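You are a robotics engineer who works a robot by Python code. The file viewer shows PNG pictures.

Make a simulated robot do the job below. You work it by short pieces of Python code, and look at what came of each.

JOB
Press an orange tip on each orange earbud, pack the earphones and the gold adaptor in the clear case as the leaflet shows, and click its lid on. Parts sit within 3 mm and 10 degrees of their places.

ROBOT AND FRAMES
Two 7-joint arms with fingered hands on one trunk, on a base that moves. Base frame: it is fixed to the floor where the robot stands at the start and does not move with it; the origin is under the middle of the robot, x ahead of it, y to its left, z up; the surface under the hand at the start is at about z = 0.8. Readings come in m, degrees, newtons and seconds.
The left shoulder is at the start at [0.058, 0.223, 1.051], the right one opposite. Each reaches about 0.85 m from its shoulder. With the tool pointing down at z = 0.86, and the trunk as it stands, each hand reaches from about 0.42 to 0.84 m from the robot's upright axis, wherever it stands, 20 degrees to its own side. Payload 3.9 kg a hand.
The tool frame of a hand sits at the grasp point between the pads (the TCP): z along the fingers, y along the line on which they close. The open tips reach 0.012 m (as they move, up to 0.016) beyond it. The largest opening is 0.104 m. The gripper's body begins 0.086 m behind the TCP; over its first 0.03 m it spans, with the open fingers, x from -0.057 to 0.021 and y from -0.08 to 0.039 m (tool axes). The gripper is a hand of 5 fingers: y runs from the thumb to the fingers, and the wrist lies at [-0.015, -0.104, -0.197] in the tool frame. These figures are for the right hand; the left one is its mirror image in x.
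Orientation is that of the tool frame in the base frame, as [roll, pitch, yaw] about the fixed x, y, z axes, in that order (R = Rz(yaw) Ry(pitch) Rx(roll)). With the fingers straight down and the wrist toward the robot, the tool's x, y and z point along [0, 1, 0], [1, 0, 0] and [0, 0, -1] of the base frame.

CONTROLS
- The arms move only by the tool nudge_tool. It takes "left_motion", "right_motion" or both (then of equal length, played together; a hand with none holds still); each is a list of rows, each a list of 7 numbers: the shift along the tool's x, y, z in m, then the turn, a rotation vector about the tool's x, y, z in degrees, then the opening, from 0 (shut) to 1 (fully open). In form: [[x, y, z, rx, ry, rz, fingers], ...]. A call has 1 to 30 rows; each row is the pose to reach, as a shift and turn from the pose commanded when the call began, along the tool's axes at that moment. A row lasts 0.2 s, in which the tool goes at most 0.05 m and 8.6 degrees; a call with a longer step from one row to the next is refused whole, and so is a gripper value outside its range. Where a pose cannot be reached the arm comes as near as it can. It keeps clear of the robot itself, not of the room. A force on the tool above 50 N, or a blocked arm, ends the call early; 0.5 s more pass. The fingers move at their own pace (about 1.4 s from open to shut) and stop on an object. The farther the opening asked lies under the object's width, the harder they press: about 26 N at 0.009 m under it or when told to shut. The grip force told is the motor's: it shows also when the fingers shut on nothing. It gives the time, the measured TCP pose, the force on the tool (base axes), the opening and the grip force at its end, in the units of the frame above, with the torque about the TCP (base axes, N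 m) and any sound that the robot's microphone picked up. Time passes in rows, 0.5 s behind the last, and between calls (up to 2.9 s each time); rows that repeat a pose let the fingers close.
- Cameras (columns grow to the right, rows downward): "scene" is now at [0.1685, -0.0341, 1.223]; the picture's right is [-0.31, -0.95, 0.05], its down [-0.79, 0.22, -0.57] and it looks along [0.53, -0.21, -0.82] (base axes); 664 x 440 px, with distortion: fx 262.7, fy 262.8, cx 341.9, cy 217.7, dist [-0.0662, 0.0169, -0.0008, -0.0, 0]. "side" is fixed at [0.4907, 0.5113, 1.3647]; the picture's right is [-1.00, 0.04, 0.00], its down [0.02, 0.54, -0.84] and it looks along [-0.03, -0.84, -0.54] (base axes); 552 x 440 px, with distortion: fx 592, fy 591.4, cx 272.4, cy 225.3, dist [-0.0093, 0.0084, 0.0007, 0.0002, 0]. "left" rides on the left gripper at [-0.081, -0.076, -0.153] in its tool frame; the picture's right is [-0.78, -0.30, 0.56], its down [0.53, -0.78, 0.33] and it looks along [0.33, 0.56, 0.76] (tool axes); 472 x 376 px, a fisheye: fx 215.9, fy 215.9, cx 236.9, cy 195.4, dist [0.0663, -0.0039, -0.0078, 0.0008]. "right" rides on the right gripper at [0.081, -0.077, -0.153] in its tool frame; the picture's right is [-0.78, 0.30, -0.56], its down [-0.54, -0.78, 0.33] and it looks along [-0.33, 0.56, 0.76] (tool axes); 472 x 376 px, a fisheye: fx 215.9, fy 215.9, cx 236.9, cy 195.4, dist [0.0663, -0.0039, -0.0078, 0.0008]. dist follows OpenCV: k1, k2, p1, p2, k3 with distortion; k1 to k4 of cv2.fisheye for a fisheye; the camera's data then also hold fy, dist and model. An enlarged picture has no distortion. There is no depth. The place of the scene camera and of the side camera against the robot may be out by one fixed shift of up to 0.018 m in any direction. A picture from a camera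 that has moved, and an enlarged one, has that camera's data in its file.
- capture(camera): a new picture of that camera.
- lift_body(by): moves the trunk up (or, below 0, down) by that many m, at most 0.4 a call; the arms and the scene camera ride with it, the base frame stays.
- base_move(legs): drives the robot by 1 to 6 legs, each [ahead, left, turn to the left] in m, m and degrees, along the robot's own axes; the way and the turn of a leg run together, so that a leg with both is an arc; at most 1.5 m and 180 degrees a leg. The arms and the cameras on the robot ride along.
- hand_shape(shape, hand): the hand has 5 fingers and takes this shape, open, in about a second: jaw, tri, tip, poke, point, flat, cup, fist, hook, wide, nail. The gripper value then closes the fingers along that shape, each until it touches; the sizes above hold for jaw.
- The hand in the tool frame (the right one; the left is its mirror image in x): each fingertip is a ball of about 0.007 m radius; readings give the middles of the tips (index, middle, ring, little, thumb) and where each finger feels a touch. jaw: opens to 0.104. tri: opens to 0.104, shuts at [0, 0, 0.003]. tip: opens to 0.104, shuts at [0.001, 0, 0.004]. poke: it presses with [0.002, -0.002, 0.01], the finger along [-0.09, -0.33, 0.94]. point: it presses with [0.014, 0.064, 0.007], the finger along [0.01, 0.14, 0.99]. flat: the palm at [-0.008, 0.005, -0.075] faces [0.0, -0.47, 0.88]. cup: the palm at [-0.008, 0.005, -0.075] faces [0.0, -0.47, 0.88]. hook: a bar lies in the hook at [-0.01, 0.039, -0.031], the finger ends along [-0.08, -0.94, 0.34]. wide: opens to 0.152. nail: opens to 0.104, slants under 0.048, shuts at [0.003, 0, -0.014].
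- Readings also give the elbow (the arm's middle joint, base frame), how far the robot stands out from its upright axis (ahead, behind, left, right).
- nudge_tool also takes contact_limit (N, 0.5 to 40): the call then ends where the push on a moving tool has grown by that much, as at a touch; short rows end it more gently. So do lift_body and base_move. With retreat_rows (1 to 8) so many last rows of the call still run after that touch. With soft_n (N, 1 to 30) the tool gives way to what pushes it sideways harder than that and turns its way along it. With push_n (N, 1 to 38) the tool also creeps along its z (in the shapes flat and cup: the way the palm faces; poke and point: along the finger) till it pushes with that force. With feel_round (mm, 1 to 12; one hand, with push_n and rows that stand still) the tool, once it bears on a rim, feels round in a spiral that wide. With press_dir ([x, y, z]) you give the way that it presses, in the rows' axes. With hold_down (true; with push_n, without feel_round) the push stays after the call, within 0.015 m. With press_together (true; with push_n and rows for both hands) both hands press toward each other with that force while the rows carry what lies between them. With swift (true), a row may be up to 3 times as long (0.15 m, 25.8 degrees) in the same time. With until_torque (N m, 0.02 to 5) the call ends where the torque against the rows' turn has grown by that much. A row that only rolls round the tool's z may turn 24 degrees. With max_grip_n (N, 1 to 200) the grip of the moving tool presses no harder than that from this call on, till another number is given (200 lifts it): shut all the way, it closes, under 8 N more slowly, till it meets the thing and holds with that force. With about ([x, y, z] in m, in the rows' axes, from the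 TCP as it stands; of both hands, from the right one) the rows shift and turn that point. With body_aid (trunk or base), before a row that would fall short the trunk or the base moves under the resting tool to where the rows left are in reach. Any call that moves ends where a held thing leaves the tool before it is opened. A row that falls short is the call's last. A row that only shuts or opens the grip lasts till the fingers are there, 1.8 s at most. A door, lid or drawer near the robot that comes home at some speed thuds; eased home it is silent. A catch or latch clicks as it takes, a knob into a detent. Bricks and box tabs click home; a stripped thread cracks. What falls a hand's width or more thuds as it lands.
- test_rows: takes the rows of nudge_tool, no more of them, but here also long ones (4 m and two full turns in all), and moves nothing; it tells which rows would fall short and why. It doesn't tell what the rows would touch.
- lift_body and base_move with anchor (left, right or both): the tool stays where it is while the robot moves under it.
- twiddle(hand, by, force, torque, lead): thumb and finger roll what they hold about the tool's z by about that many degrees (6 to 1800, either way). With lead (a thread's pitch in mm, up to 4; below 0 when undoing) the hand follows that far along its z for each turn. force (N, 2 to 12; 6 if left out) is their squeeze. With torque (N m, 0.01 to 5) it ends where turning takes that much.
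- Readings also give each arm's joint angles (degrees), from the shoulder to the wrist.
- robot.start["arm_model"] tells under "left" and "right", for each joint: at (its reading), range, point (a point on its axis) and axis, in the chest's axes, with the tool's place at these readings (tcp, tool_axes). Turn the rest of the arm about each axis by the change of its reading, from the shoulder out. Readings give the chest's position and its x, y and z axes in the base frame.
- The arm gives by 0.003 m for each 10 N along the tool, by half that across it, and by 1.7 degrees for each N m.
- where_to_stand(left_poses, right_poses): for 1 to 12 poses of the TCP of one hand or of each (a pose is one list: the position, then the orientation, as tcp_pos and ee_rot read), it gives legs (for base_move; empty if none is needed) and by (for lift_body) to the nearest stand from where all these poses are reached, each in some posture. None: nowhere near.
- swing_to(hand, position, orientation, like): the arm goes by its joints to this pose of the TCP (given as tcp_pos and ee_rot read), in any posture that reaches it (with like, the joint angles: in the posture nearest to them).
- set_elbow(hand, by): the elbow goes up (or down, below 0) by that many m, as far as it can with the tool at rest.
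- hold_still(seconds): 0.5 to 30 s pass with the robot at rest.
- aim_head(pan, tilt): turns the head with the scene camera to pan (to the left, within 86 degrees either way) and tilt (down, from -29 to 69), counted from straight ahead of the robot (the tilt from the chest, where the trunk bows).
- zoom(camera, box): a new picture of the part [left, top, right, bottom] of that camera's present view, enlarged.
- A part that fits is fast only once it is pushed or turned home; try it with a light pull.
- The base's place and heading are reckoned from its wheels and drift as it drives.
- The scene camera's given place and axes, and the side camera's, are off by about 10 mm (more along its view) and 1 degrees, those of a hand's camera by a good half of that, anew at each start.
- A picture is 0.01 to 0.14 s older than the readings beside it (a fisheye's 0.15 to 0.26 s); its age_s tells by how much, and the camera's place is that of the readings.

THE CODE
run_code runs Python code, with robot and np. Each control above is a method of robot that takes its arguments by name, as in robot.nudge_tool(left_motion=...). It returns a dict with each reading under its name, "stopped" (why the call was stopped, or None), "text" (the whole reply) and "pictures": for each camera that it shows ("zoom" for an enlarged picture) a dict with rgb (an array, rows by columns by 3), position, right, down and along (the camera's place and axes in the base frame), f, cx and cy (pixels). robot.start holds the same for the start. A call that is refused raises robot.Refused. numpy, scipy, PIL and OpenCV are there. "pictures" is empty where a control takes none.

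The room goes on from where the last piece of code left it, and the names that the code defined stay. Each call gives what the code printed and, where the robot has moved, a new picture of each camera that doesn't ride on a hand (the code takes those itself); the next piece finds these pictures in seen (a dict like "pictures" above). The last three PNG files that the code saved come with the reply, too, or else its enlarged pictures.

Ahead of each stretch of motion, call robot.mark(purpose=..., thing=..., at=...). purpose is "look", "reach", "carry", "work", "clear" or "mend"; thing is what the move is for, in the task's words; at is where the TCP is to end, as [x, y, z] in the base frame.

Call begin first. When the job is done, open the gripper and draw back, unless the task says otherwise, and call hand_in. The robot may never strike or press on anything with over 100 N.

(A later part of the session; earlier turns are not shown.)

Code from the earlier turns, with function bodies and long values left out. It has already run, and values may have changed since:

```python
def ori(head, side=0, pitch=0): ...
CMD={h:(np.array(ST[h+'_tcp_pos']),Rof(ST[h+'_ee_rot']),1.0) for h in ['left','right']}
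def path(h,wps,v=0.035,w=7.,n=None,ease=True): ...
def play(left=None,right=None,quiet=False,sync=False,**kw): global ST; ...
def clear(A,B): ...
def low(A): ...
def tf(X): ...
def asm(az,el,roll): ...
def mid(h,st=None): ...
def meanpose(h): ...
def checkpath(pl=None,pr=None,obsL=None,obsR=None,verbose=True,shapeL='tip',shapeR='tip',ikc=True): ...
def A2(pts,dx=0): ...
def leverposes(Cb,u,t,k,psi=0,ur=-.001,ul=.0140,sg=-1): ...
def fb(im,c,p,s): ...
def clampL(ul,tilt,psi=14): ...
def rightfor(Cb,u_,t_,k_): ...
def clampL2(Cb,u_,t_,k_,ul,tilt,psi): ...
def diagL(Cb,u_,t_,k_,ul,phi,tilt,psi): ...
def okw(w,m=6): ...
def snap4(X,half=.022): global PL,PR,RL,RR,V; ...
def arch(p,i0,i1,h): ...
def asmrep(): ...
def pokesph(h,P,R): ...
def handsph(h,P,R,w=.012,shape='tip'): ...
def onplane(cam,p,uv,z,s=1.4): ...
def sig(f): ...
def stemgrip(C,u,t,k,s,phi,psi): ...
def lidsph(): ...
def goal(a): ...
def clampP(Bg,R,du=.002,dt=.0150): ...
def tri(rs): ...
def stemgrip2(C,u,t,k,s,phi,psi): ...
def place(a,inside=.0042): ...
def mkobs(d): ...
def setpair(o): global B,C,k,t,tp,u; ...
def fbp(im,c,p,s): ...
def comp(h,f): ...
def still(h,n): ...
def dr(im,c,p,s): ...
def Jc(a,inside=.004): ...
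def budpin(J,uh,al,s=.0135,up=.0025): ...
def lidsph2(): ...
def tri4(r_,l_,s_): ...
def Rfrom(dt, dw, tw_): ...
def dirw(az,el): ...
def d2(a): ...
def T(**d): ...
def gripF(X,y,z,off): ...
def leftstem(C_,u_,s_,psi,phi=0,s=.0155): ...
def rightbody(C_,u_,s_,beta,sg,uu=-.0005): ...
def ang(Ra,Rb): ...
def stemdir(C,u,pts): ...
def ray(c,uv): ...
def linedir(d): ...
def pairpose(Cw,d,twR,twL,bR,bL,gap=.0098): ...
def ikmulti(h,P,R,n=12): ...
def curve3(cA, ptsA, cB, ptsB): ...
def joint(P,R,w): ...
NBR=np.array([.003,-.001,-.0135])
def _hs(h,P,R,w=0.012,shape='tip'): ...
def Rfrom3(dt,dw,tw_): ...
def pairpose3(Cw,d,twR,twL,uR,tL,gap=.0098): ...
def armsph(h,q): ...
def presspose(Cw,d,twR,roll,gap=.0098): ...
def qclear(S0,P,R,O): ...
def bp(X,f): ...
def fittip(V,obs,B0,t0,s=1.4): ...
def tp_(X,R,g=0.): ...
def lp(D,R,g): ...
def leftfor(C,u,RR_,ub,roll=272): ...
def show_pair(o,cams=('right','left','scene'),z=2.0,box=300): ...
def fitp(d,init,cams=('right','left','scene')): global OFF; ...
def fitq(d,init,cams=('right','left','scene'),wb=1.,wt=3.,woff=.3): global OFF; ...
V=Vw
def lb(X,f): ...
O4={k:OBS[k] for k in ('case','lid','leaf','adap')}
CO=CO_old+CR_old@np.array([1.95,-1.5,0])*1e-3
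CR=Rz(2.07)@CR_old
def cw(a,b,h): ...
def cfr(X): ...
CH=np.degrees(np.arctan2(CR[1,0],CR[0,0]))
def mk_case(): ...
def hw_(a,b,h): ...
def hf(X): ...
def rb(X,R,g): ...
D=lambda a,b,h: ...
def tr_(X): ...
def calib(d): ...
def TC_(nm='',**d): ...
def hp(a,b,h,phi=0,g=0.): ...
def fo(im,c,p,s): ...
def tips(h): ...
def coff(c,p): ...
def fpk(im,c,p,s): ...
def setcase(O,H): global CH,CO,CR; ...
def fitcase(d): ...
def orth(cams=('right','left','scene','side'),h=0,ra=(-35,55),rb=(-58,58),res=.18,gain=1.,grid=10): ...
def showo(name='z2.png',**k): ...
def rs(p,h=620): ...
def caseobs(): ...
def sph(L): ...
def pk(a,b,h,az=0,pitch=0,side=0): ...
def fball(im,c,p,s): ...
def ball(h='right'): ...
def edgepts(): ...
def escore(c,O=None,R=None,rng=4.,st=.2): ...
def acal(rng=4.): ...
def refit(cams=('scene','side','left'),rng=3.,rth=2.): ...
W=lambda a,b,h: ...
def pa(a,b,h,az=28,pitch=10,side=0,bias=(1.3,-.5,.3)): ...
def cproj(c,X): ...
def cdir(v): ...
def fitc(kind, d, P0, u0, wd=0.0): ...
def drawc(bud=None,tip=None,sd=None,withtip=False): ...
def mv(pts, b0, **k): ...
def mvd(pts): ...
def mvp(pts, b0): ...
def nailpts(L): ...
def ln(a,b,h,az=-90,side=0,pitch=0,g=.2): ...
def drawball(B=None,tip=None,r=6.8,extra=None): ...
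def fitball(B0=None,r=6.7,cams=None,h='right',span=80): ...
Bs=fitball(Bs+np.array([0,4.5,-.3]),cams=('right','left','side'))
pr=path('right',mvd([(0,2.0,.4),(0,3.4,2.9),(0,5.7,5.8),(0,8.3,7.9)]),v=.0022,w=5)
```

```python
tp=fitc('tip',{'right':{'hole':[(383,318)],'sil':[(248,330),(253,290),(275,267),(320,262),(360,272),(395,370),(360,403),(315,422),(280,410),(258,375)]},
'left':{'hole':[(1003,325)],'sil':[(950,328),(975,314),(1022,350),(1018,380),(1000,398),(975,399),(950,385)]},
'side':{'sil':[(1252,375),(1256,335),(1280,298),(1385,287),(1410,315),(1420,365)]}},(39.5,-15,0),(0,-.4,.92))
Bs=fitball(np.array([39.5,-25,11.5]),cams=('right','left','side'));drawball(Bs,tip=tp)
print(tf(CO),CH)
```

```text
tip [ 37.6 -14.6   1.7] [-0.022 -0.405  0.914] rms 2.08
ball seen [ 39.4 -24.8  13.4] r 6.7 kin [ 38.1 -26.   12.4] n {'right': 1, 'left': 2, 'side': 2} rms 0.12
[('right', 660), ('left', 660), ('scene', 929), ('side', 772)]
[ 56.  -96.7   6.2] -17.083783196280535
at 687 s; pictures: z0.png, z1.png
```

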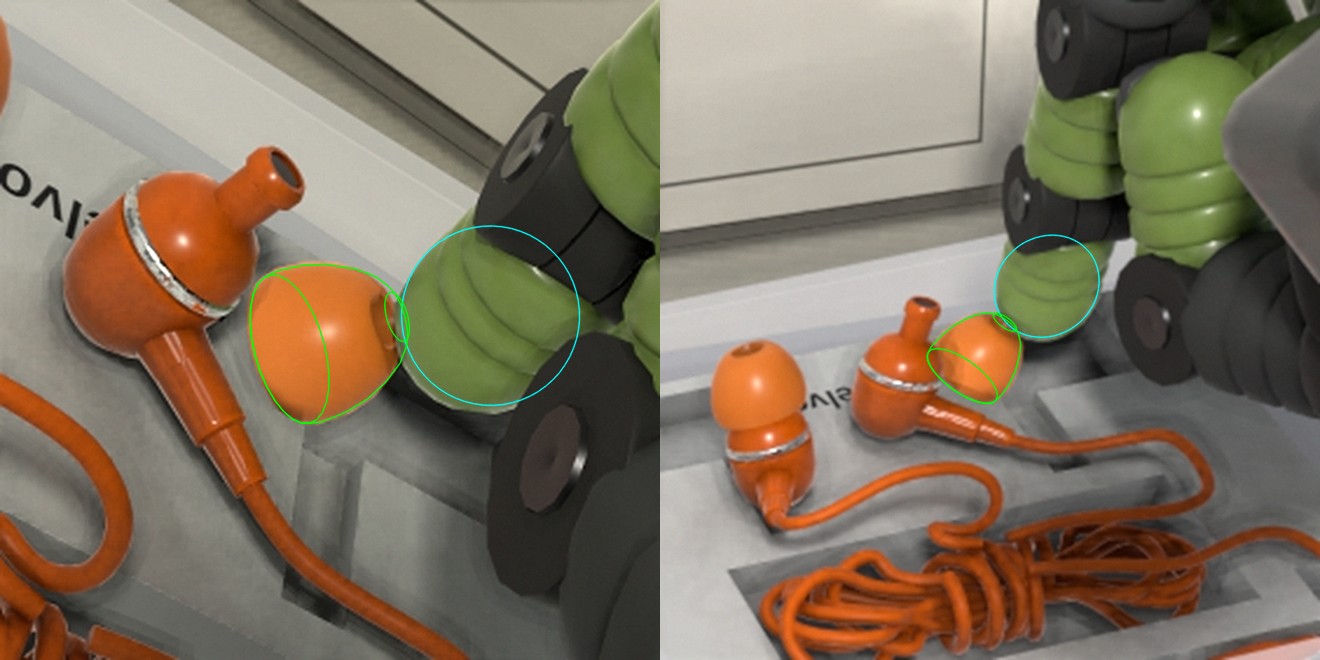

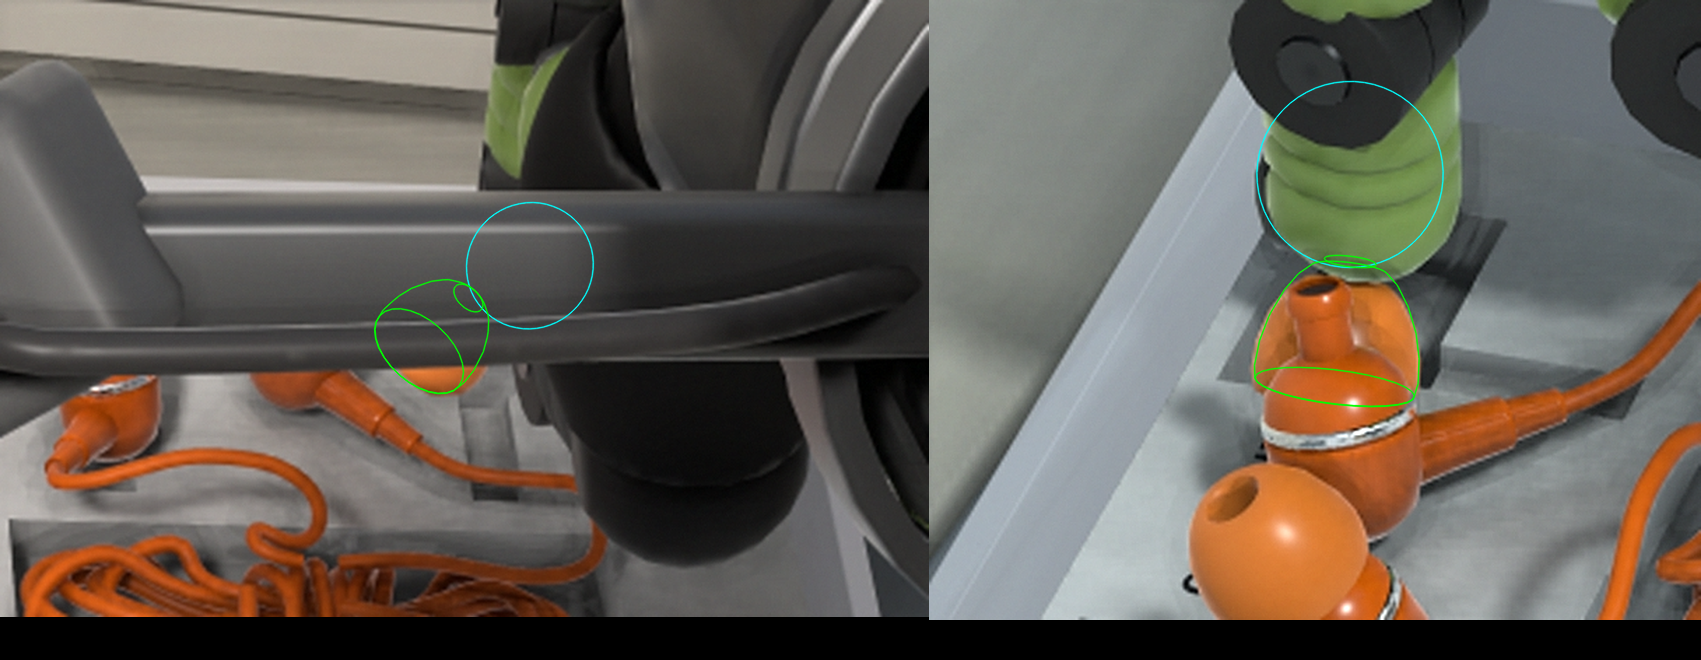

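```python
pr=path('right',mvd([(0,1.5,.6),(0,3.2,1.0),(0,5.5,.9),(0,9,0.2)]),v=.0016,w=5)
r=play(right=pr+[pr[-1]]*1,contact_limit=3.5)
snap4(cw(38,-12,5),.022);print(ball())
```

```text
right [ 0.5161 -0.2823  0.836 ] [160.2   0.   71.2] dev mm [ 0.6  1.5 -0.2] deg 0.0 F [-0.8, -0.3, 0.9] w 0.0 g 0.0
    q [  99   64 -104  130   23  -81   97] idx [0.0017, 0.002, 0.0038] th [0.0059, -0.0041, -0.0405]
  > right_touch: [[0.0064, 0.0011, 0.007], -, -, -, -]
  > right joints allow a turn about the tool's z of: [80.0, -250.0]
[('right', 660), ('left', 660), ('scene', 929), ('side', 772)]
[ 38.  -16.4  12.3]
at 689 s; pictures: scene, side, z0.png, z1.png
```

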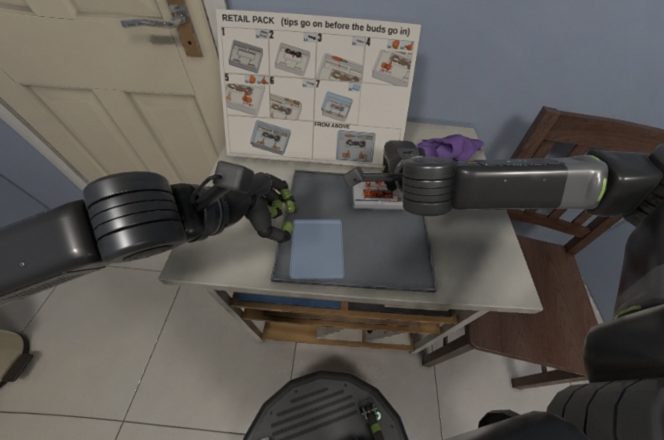

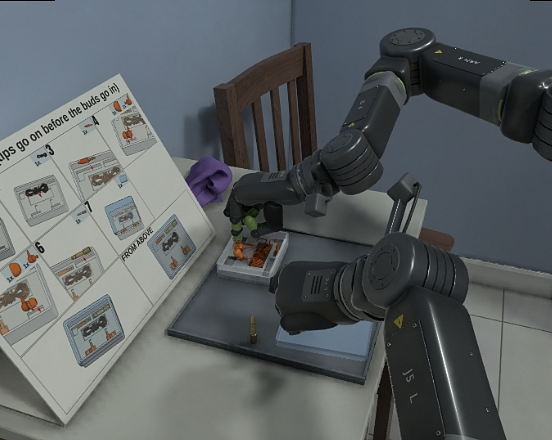

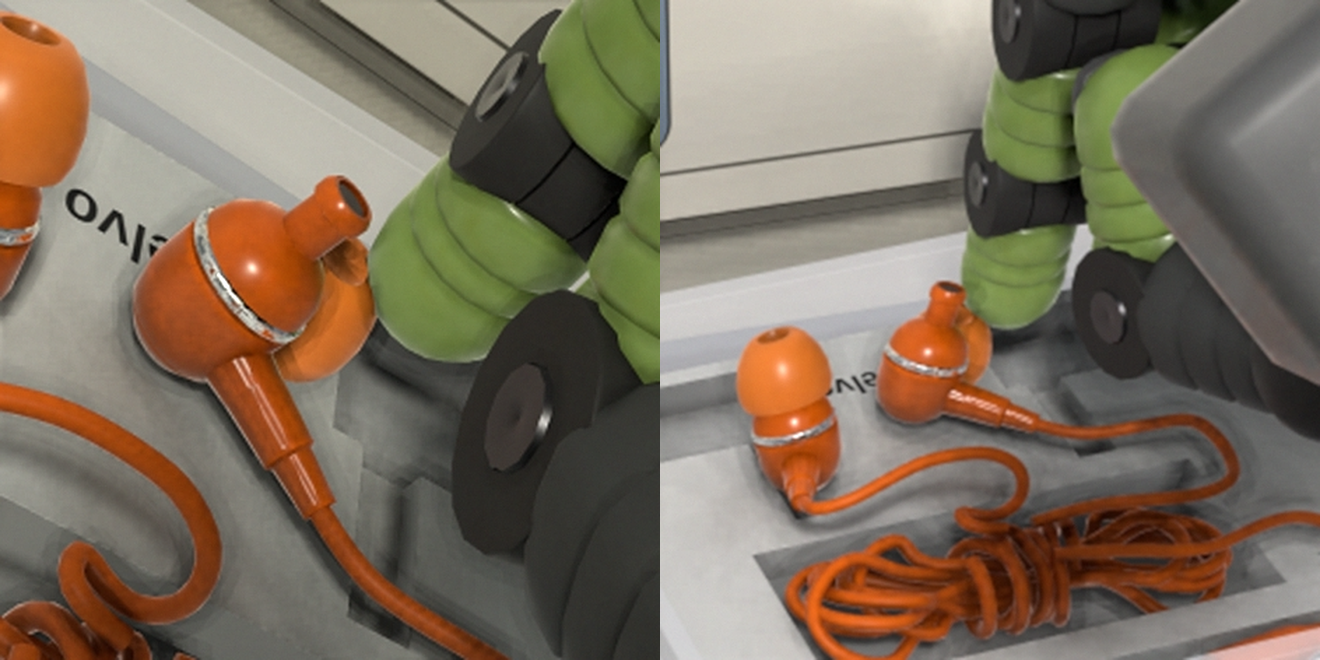

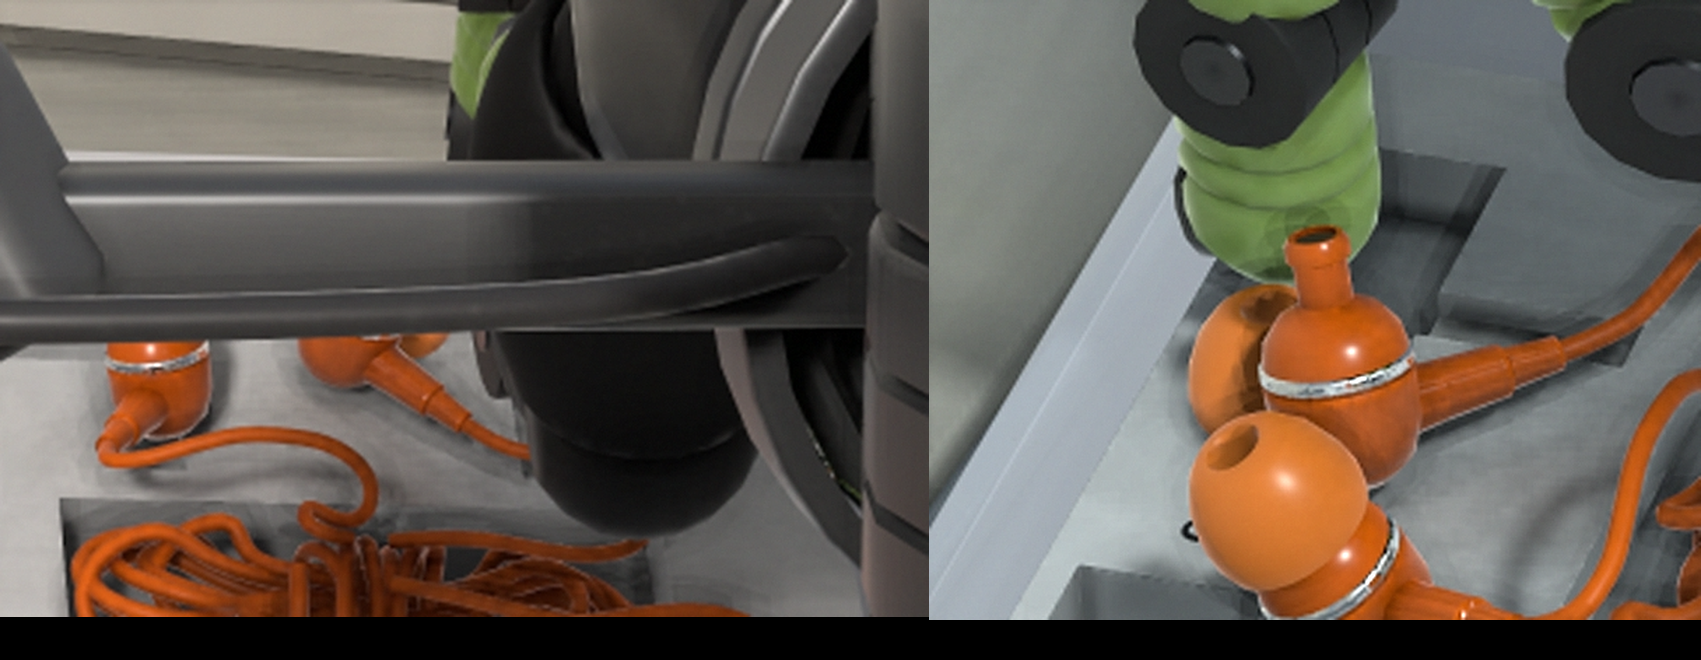

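```python
V0=V
snap4(cw(20,-10,0),.05);refit();V1=V;V=V0
H=TC_('hole',right=(345,259),left=(965,315),side=(1275,300))
TC_('nozL',right=(349,198),left=(948,288),side=(1318,235))
TC_('bodyL',right=(235,287),left=(925,367),side=(1340,390))
TC_('stemL',right=(318,510),left=(1037,422),side=(1563,347),scene=(465,425))
TC_('holeR',right=(25,28),left=(772,336),side=(1232,447))
tp=fitc('tip',{'right':{'hole':[(345,259)],'sil':[(375,300),(370,335),(350,363),(315,381),(285,377)]},
'left':{'sil':[(988,330),(991,355),(982,380)]},
'side':{'sil':[(1189,385),(1195,345),(1220,307),(1255,286),(1200,420)]}},(40,-8,0),(0,0,1),wd=1.)
print(ball());drawball(tip=tp)
```

```text
[('right', 660), ('left', 660), ('scene', 929), ('side', 772)]
case moved [ 0.02  0.35 -0.05] score 227 CH -17.1
offsets right [1.2 0.6] (50) | left [-0.2  0.8] (61) | scene [-1.   0.2] (68) | side [0.2 0. ] (89)
hole [40.3 -9.4  8.5] [ 0.4  0.8 -1.1  0.3 -0.  -0.9]
nozL [34.1 -1.3 19.8] [ 0.   0.1 -0.1  0.  -0.  -0.1]
bodyL [32.5 -0.1  8. ] [ 0.1  0.5 -0.5  0.1 -0.1 -0.5]
stemL [ 19.2 -10.9   6.4] [ 0.4  0.3 -0.2  0.3 -0.1 -0.1 -0.3 -0.2]
holeR [31.5 25.8 20.3] [ 0.1  0.3 -0.3 -0.1  0.1 -0.1]
tip [40.7 -9.5 -0.6] [0.03  0.044 0.999] rms 3.06
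[ 38.  -16.7  12.3]
[('right', 660), ('left', 660), ('scene', 929), ('side', 772)]
at 689 s; pictures: z0.png, z1.png
```

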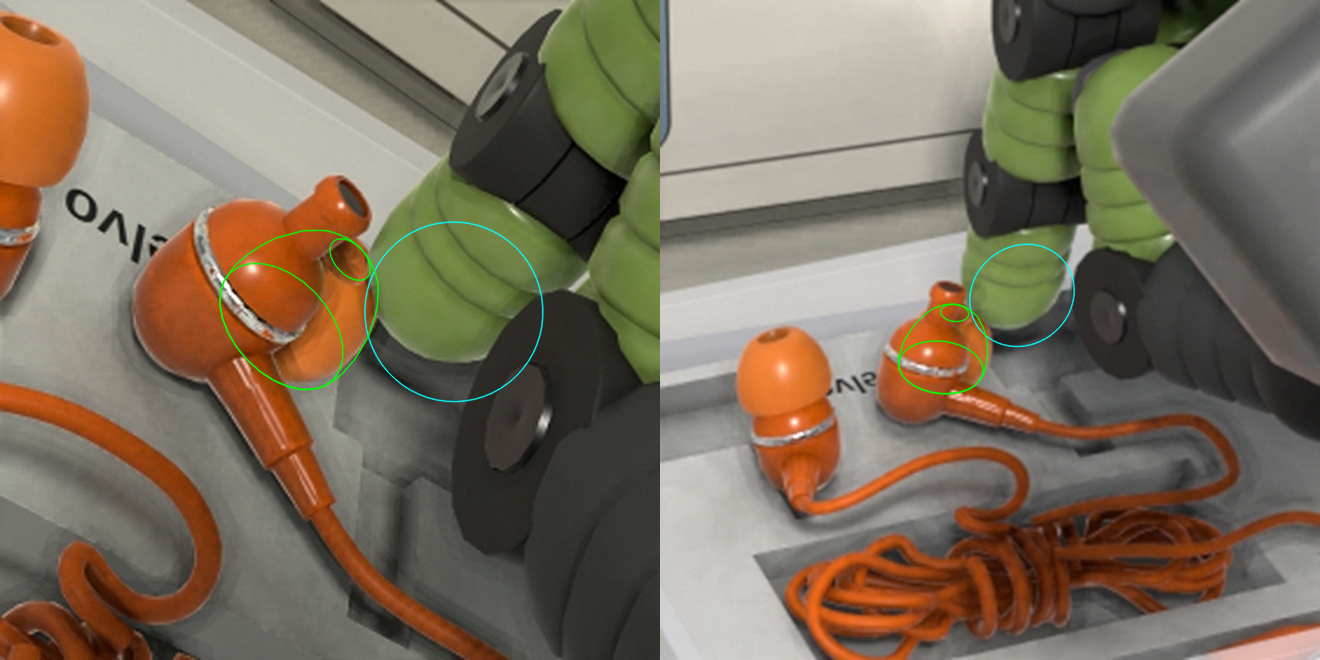

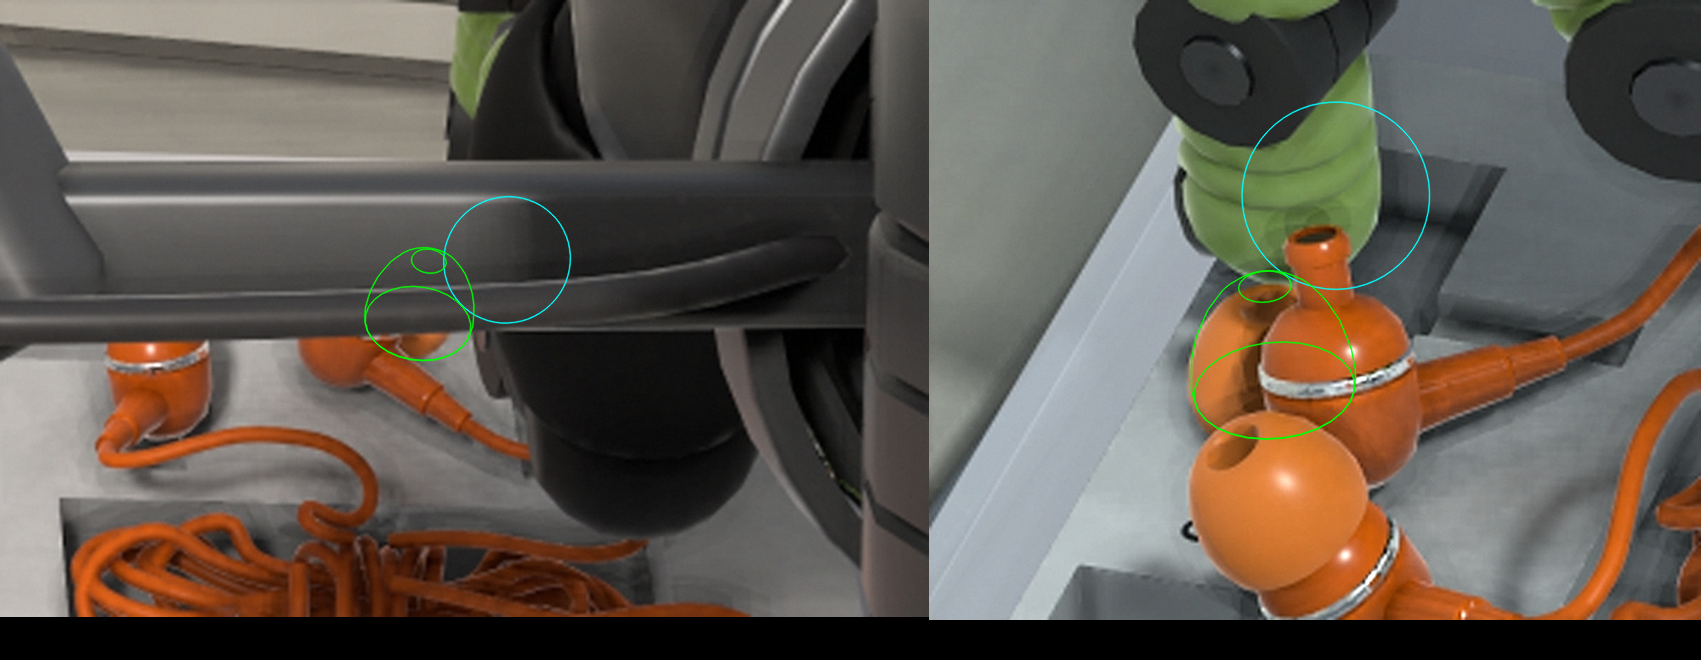

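```python
b0=np.array([41.8,-16.8,12.3])
pts=[(41.5,-19,14.5,2,19),(42,-14,21.5,7,15),(43.3,0,22,13,11),(42,8.5,17,15,10),(41.5,8.5,11,15,10),(36,7,10.2,15,10),(30,6,10.2,15,10),(37,5,14,15,10),(41,-3,21,14,13),(41.5,-17,19.5,12,16),(41.5,-20,13,12,16)]
pr=path('right',mvp(pts,b0),v=.0065,w=5)
checkpath(None,pr,None,dict(O4),shapeL='nail',shapeR='poke')
robot.mark(purpose='mend',thing='bare left earbud, pushed out of the way of the loose tip',at=pr[-1][0].tolist())
r=play(right=pr+[pr[-1]]*1,contact_limit=3)
snap4(cw(20,-10,0),.05);refit();snap4(cw(35,-4,6),.03);print(ball())
```

```text
17 rows {'r-case': (5.3, 16), 'r-lid': (101.8, 9), 'r-leaf': (41.2, 7), 'r-adap': (142.1, 0), 'r-low': (15.9, 8), 'r-ikerr': (-0.0, 16), 'r-margin': (14.2, 0), 'r-tab': (143.0, 0), 'hands': (96.0, 0)} {'left': [82, 33, -74, 126, 51, -65, 90], 'right': [75, 71, -74, 128, 30, -66, 72]}
right [ 0.5161 -0.2858  0.8351] [163.7   0.2  84.8] dev mm [ 1.4  1.2 -1.8] deg 0.4 F [0.7, 0.3, 0.4] w 0.0 g 0.0
    q [ 101   71 -103  128   30  -63   81] idx [0.0028, 0.0001, 0.0034] th [0.0059, -0.0041, -0.0405]
  > right joints allow a turn about the tool's z of: [100.0, -40.0]
[('right', 660), ('left', 660), ('scene', 929), ('side', 772)]
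case moved [-0.16 -0.19  0.26] score 262 CH -16.9
offsets right [0.6 0. ] (67) | left [0.  0.6] (80) | scene [-1.2  0. ] (84) | side [0. 0.] (87)
[('right', 660), ('left', 660), ('scene', 929), ('side', 772)]
[ 38.7 -19.7  12.2]
at 693 s; pictures: scene, side, z0.png, z1.png
```

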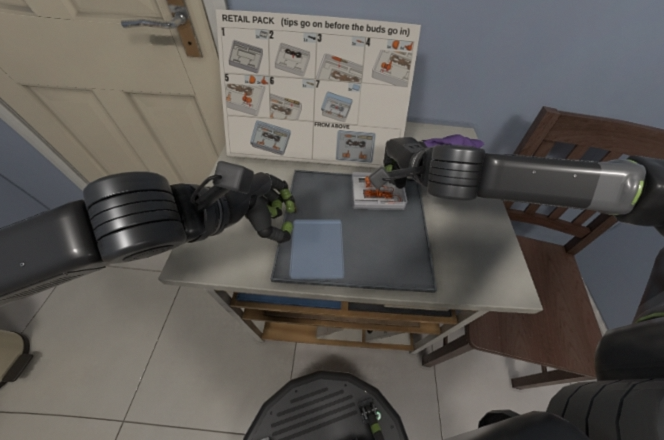

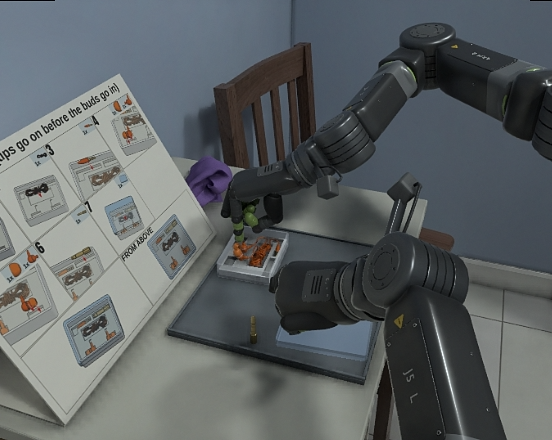

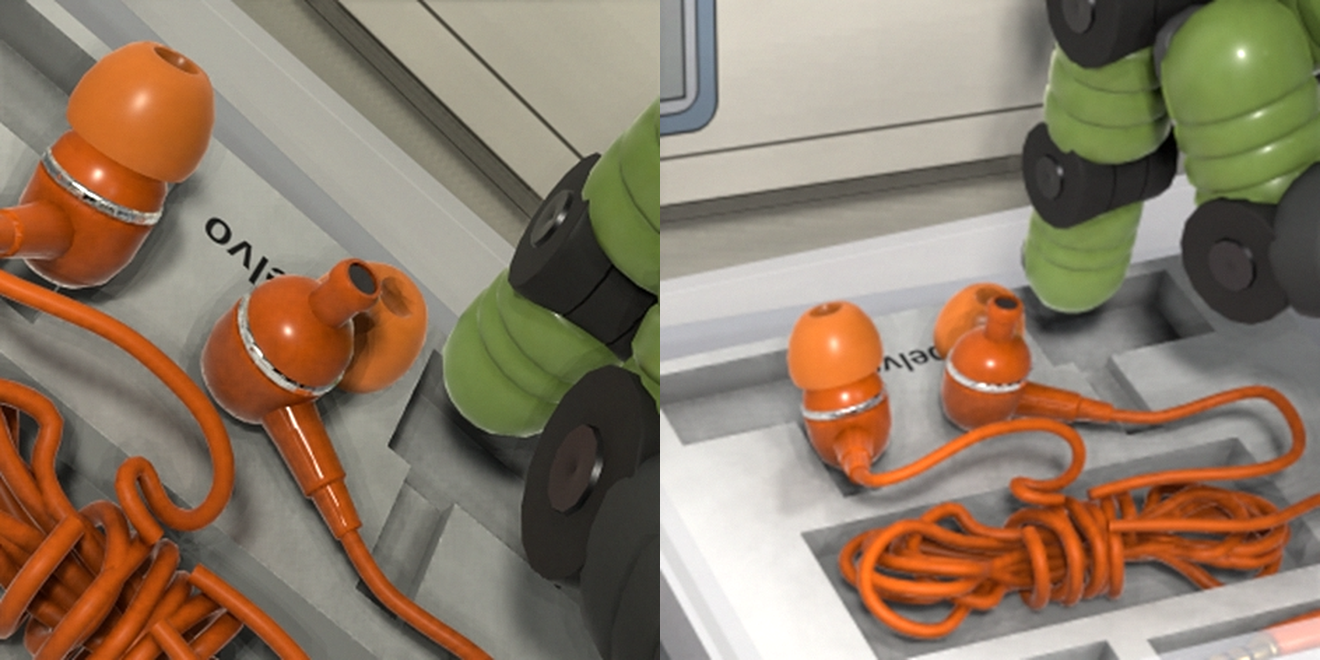

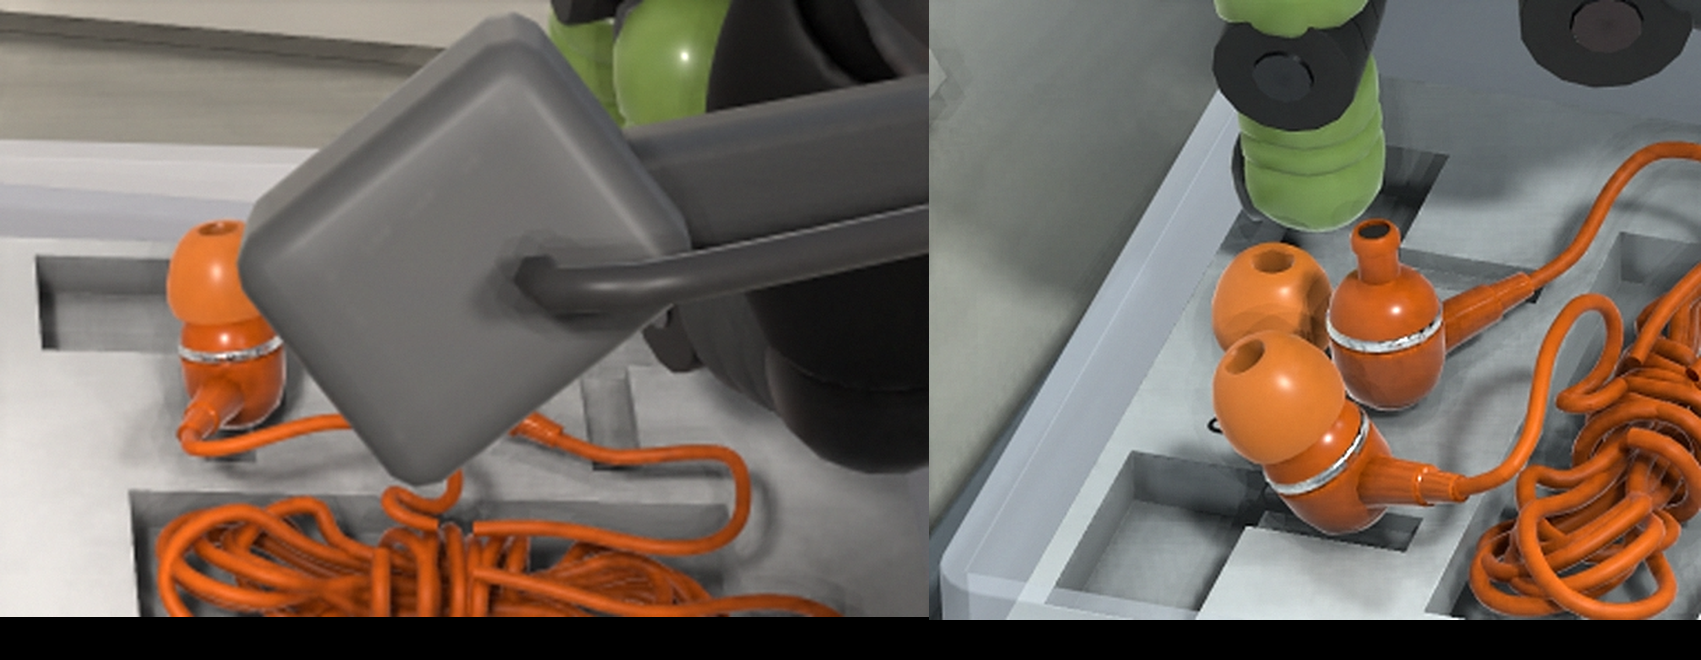

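```python
H=TC_('hole',right=(398,295),left=(985,292),side=(1272,261))
TC_('nozL',right=(362,278),left=(1005,303),side=(1373,230))
TC_('bodyL',right=(270,355),left=(986,385),side=(1387,348))
TC_('stemL',right=(349,531),left=(1118,417),side=(1528,283),scene=(558,436))
TC_('holeR',right=(176,61),left=(827,312),side=(1244,355),scene=(220,229))
TC_('bodyR',right=(95,215),left=(846,425),side=(1330,472),scene=(234,372))
Bs=fitball(np.array([41.5,-20,12]),cams=('right','left','side'))
```

```text
hole [40.2 -6.4  9. ] [-0.2 -0.4  0.4  0.5 -0.4 -0.4]
nozL [27.3  0.4 19.2] [-0.2  0.   0.2 -0.  -0.1 -0.1]
bodyL [26.2  0.4  6. ] [-0.1  0.2 -0.2  0.2 -0.1 -0.4]
stemL [ 16.  -13.7   6. ] [-0.   0.4 -0.7 -0.4  0.1 -0.3  0.1  0.3]
holeR [32.5 23.9 19.6] [-0.   0.3  0.1 -0.3 -0.  -0.  -0.3  0.1]
bodyR [25.8 20.6  5.1] [-0.8  0.4  0.4 -0.5 -0.3 -0.1 -0.  -0.1]
ball seen [ 40.1 -19.3  11.8] r 6.7 kin [ 38.7 -19.7  12.2] n {'right': 5, 'left': 8, 'side': 6} rms 0.13
at 693 s; pictures: none, as the robot has not moved
```

```python
b0=np.array([40.1,-19.3,11.8])
pr=path('right',mvp([(42.2,-17,11.8,12,16),(42,-15,11.8,12,16),(40.6,-12.2,11.8,12,16)],b0),v=.002,w=5)
robot.mark(purpose='mend',thing='loose orange tip, nudged clear of the pocket edge',at=pr[-1][0].tolist())
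r=play(right=pr+[pr[-1]],contact_limit=3)
def rn(a,b,h,az=85,side=0,pitch=0,g=.17):
    R=ori(CH+az,side,pitch);return (cw(a,b,h)-R@NBR,R,g)
P,R,g=CMD['right']
e=rn(37,-4,52,85,g=1.)
pr=path('right',[(P+CR@np.array([0,-.004,.004]),R,1.),(P+CR@np.array([-.002,-.006,.02]),ori(CH+25,0,13),1.),e],v=.012,w=7.2)
checkpath(None,pr,None,dict(O4),shapeL='nail',shapeR='poke')
S=handsph('right',e[0],e[1],.104,'tip');print({k:clear(S,o)[0] for k,o in O4.items()},low(S))
robot.mark(purpose='reach',thing='loose orange tip',at=e[0].tolist())
r=play(right=pr)
ST=robot.hand_shape(shape='nail',hand='right');CMD['right']=(e[0],e[1],1.)
pr=path('right',[rn(37.5,-4,50,85,g=.55),rn(38,-4,42,85,g=.25),rn(38.5,-4,33,85,g=.17)],v=.012,w=7,n=9)
r=play(right=pr+[pr[-1]]*2)
snap4(cw(20,-10,0),.05);refit();snap4(cw(38,-4,16),.035)
```

```text
right [ 0.5177 -0.2797  0.8352] [163.9   0.1  85.2] dev mm [ 0.5  0.7 -1.7] deg 0.2 F [0.1, -0.3, -0.5] w 0.0 g 0.1
    q [ 101   70 -103  128   30  -63   81] idx [0.0028, 0.0001, 0.0034] th [0.0059, -0.0041, -0.0405]
  > right joints allow a turn about the tool's z of: [100.0, -40.0]
13 rows {'r-case': (8.0, 0), 'r-lid': (124.8, 0), 'r-leaf': (38.9, 10), 'r-adap': (166.0, 12), 'r-low': (25.2, 0), 'r-ikerr': (-0.0, 12), 'r-margin': (16.5, 0), 'r-tab': (144.0, 12), 'hands': (125.3, 0)} {'left': [82, 33, -74, 126, 51, -65, 90], 'right': [80, 60, -62, 92, 105, -72, -41]}
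{'case': np.float64(15.1), 'lid': np.float64(119.4), 'leaf': np.float64(42.7), 'adap': np.float64(133.5)} 39.5
right [ 0.5232 -0.2695  0.8578] [-179.8    0.3  158.1] dev mm [-0.1  0.8 -0.9] deg 0.4 F [-0.4, -0.3, -0.5] w 0.0 g 0.2
    q [ 107   62 -100   93  119  -59  -46] idx [0.0028, 0.0001, 0.0034] th [0.0059, -0.0041, -0.0405]
  > right joints allow a turn about the tool's z of: [200.0, -130.0]
right [ 0.5272 -0.2694  0.8378] [-179.9    0.3  158.1] dev mm [ 2.4  1.3 -1.9] deg 0.3 F [-0.5, -0.3, 0.4] w 0.0184 g 0.0
    q [ 104   62 -100   92  118  -57  -47] idx [0.0021, 0.0141, -0.014] th [0.003, -0.0172, -0.0157]
  > left_mean force: [-0.14, -0.02, -0.05]
  > right_mean force: [-0.14, 0.23, 0.15]
  > right joints allow a turn about the tool's z of: [200.0, -140.0]
[('right', 660), ('left', 660), ('scene', 929), ('side', 772)]
case moved [ 0.2  -0.04 -0.07] score 308 CH -16.9
offsets right [ 1. -3.] (61) | left [0.  0.8] (91) | scene [-1.2  0. ] (106) | side [0.  0.2] (100)
[('right', 660), ('left', 660), ('scene', 929), ('side', 772)]
at 704 s; pictures: scene, side, z0.png, z1.png
```

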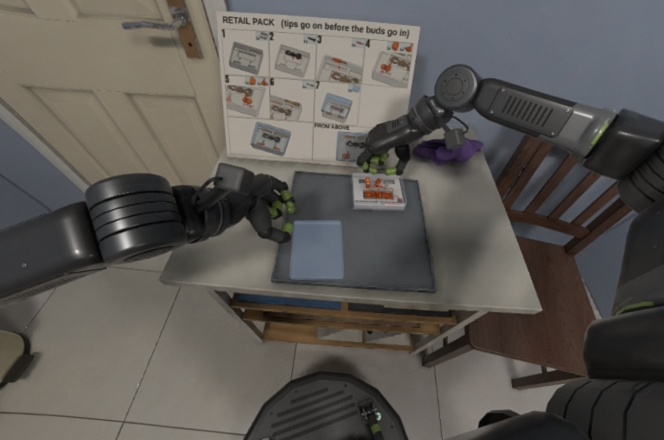

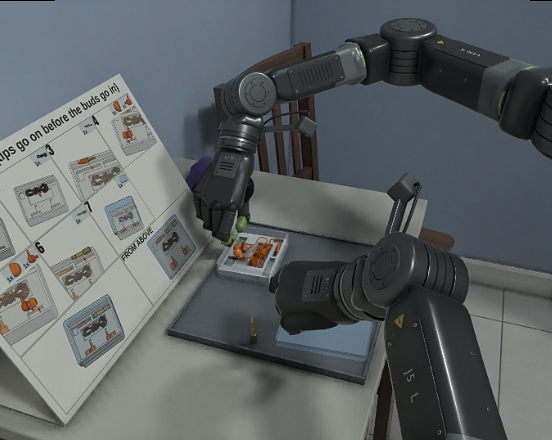

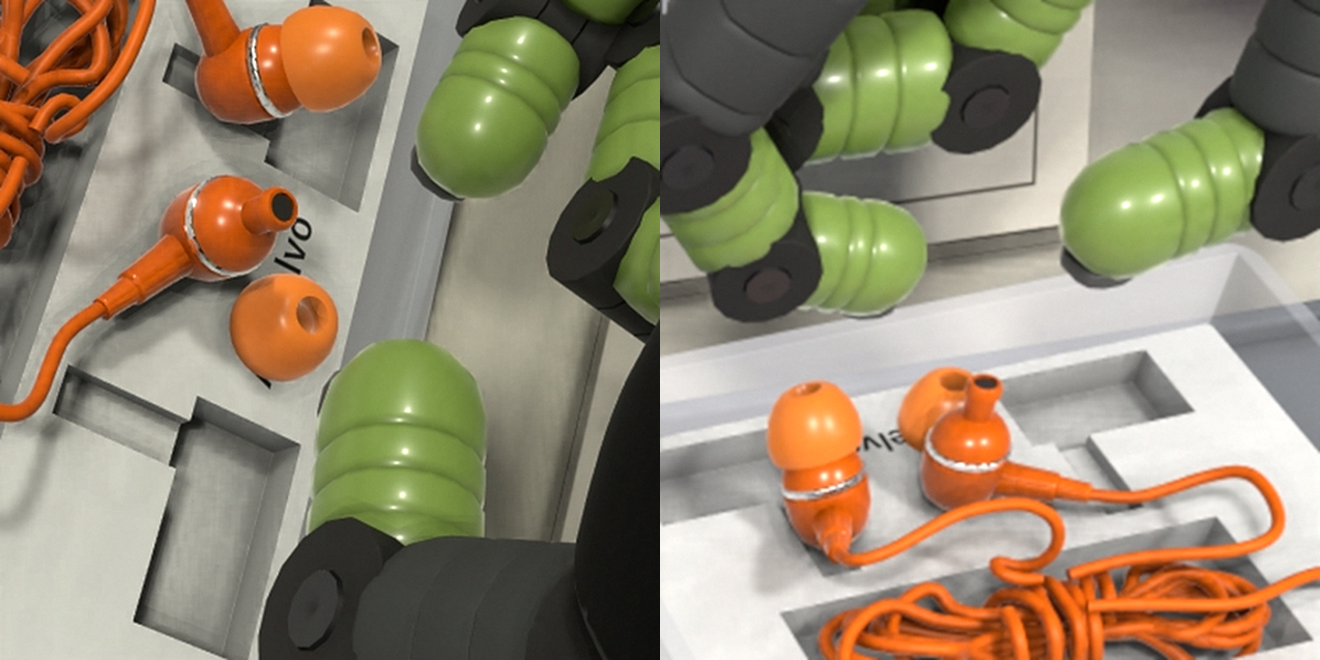

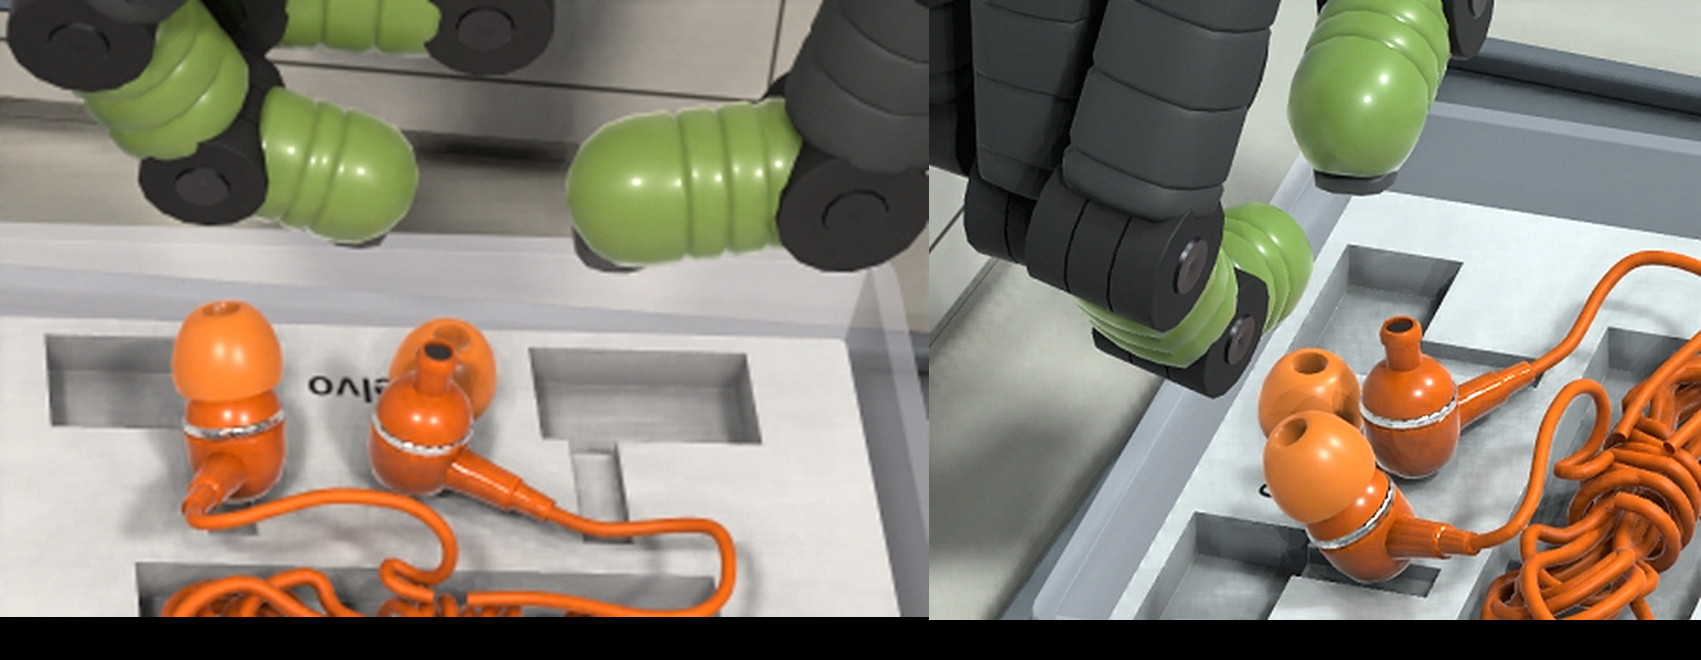

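```python
H=TC_('hole',right=(310,313),left=(956,379),side=(1305,362),scene=(448,335))
Nz=TC_('nozL',right=(282,206),left=(986,382),side=(1401,325),scene=(437,351))
TC_('bodyL',right=(212,228),left=(965,468),side=(1411,420),scene=(421,440))
TC_('holeR',right=(371,43),left=(808,388),side=(1292,433),scene=(222,309))
Fi=TC_('idx',right=(478,137),left=(868,256),scene=(353,177),side=(1254,262))
Ft=TC_('th',right=(400,422),left=(1118,218),scene=(640,188),side=(1358,112))
TC_('idxknuckle face',left=(765,287),scene=(202,186),side=(1243,343))
TC_('thknuckle face',right=(318,607),scene=(856,214),left=(1315,185))
print('kin tips',tips('right'),'cmd NB',cfr(CMD['right'][0]+CMD['right'][1]@NBR))
```

```text
hole [39.7 -4.2  9. ] [ 0.5  0.  -0.2  0.3  0.2 -0.1  0.2  0.1]
nozL [26.9  0.4 19.5] [-0.  -0.1  0.2  0.2 -0.2 -0.1 -0.1 -0. ]
bodyL [25.7  0.5  6.5] [-0.1  0.2  0.1 -0.3  0.1  0.  -0.4  0.1]
holeR [32. 24. 20.] [-0.2  0.  -0.   0.2 -0.2 -0.3 -0.1  0. ]
idx [40.9 11.9 32.2] [-0.2 -0.1  2.2 -0.1 -1.6 -0.2 -1.   0.7]
th [ 38.8 -21.2  32.5] [ 0.1 -0.3  0.3 -0.2  0.1  0.6 -0.5 -0. ]
idxknuckle face [36.2 29.2 34.2] [ 2.   0.  -1.6  0.1 -0.9  0.2]
thknuckle face [ 30.5 -42.6  38.5] [-0.2 -0.   0.1 -0.2 -0.1  0. ]
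kin tips [array([40.6, 12.8, 31.1]), array([ 37.1, -18.4,  32.7])] cmd NB [38.3 -3.9 33. ]
at 704 s; pictures: none, as the robot has not moved
```

```python
pr=path('right',mvd([(2.5,0,-8),(2.5,0,-11.8),(-2.5,0,-12.3),(-2.8,0,-16.5),(-1.3,0,-20.5)]),v=.003,w=5)
r=play(right=pr+[pr[-1]]*1,contact_limit=2)
snap4(cw(38,0,10),.035)
```

```text
right [ 0.5257 -0.2695  0.8182] [-179.9    0.3  158.1] dev mm [ 2.2  0.8 -1. ] deg 0.3 F [0.2, -0.9, 0.2] w 0.0178 g 0.0
    q [ 102   62 -100   92  118  -55  -48] idx [0.0025, 0.0164, -0.0139] th [0.0036, -0.0176, -0.0155]
  > right joints allow a turn about the tool's z of: [190.0, -140.0]
[('right', 660), ('left', 660), ('scene', 929), ('side', 772)]
at 706 s; pictures: scene, side, z0.png, z1.png
```

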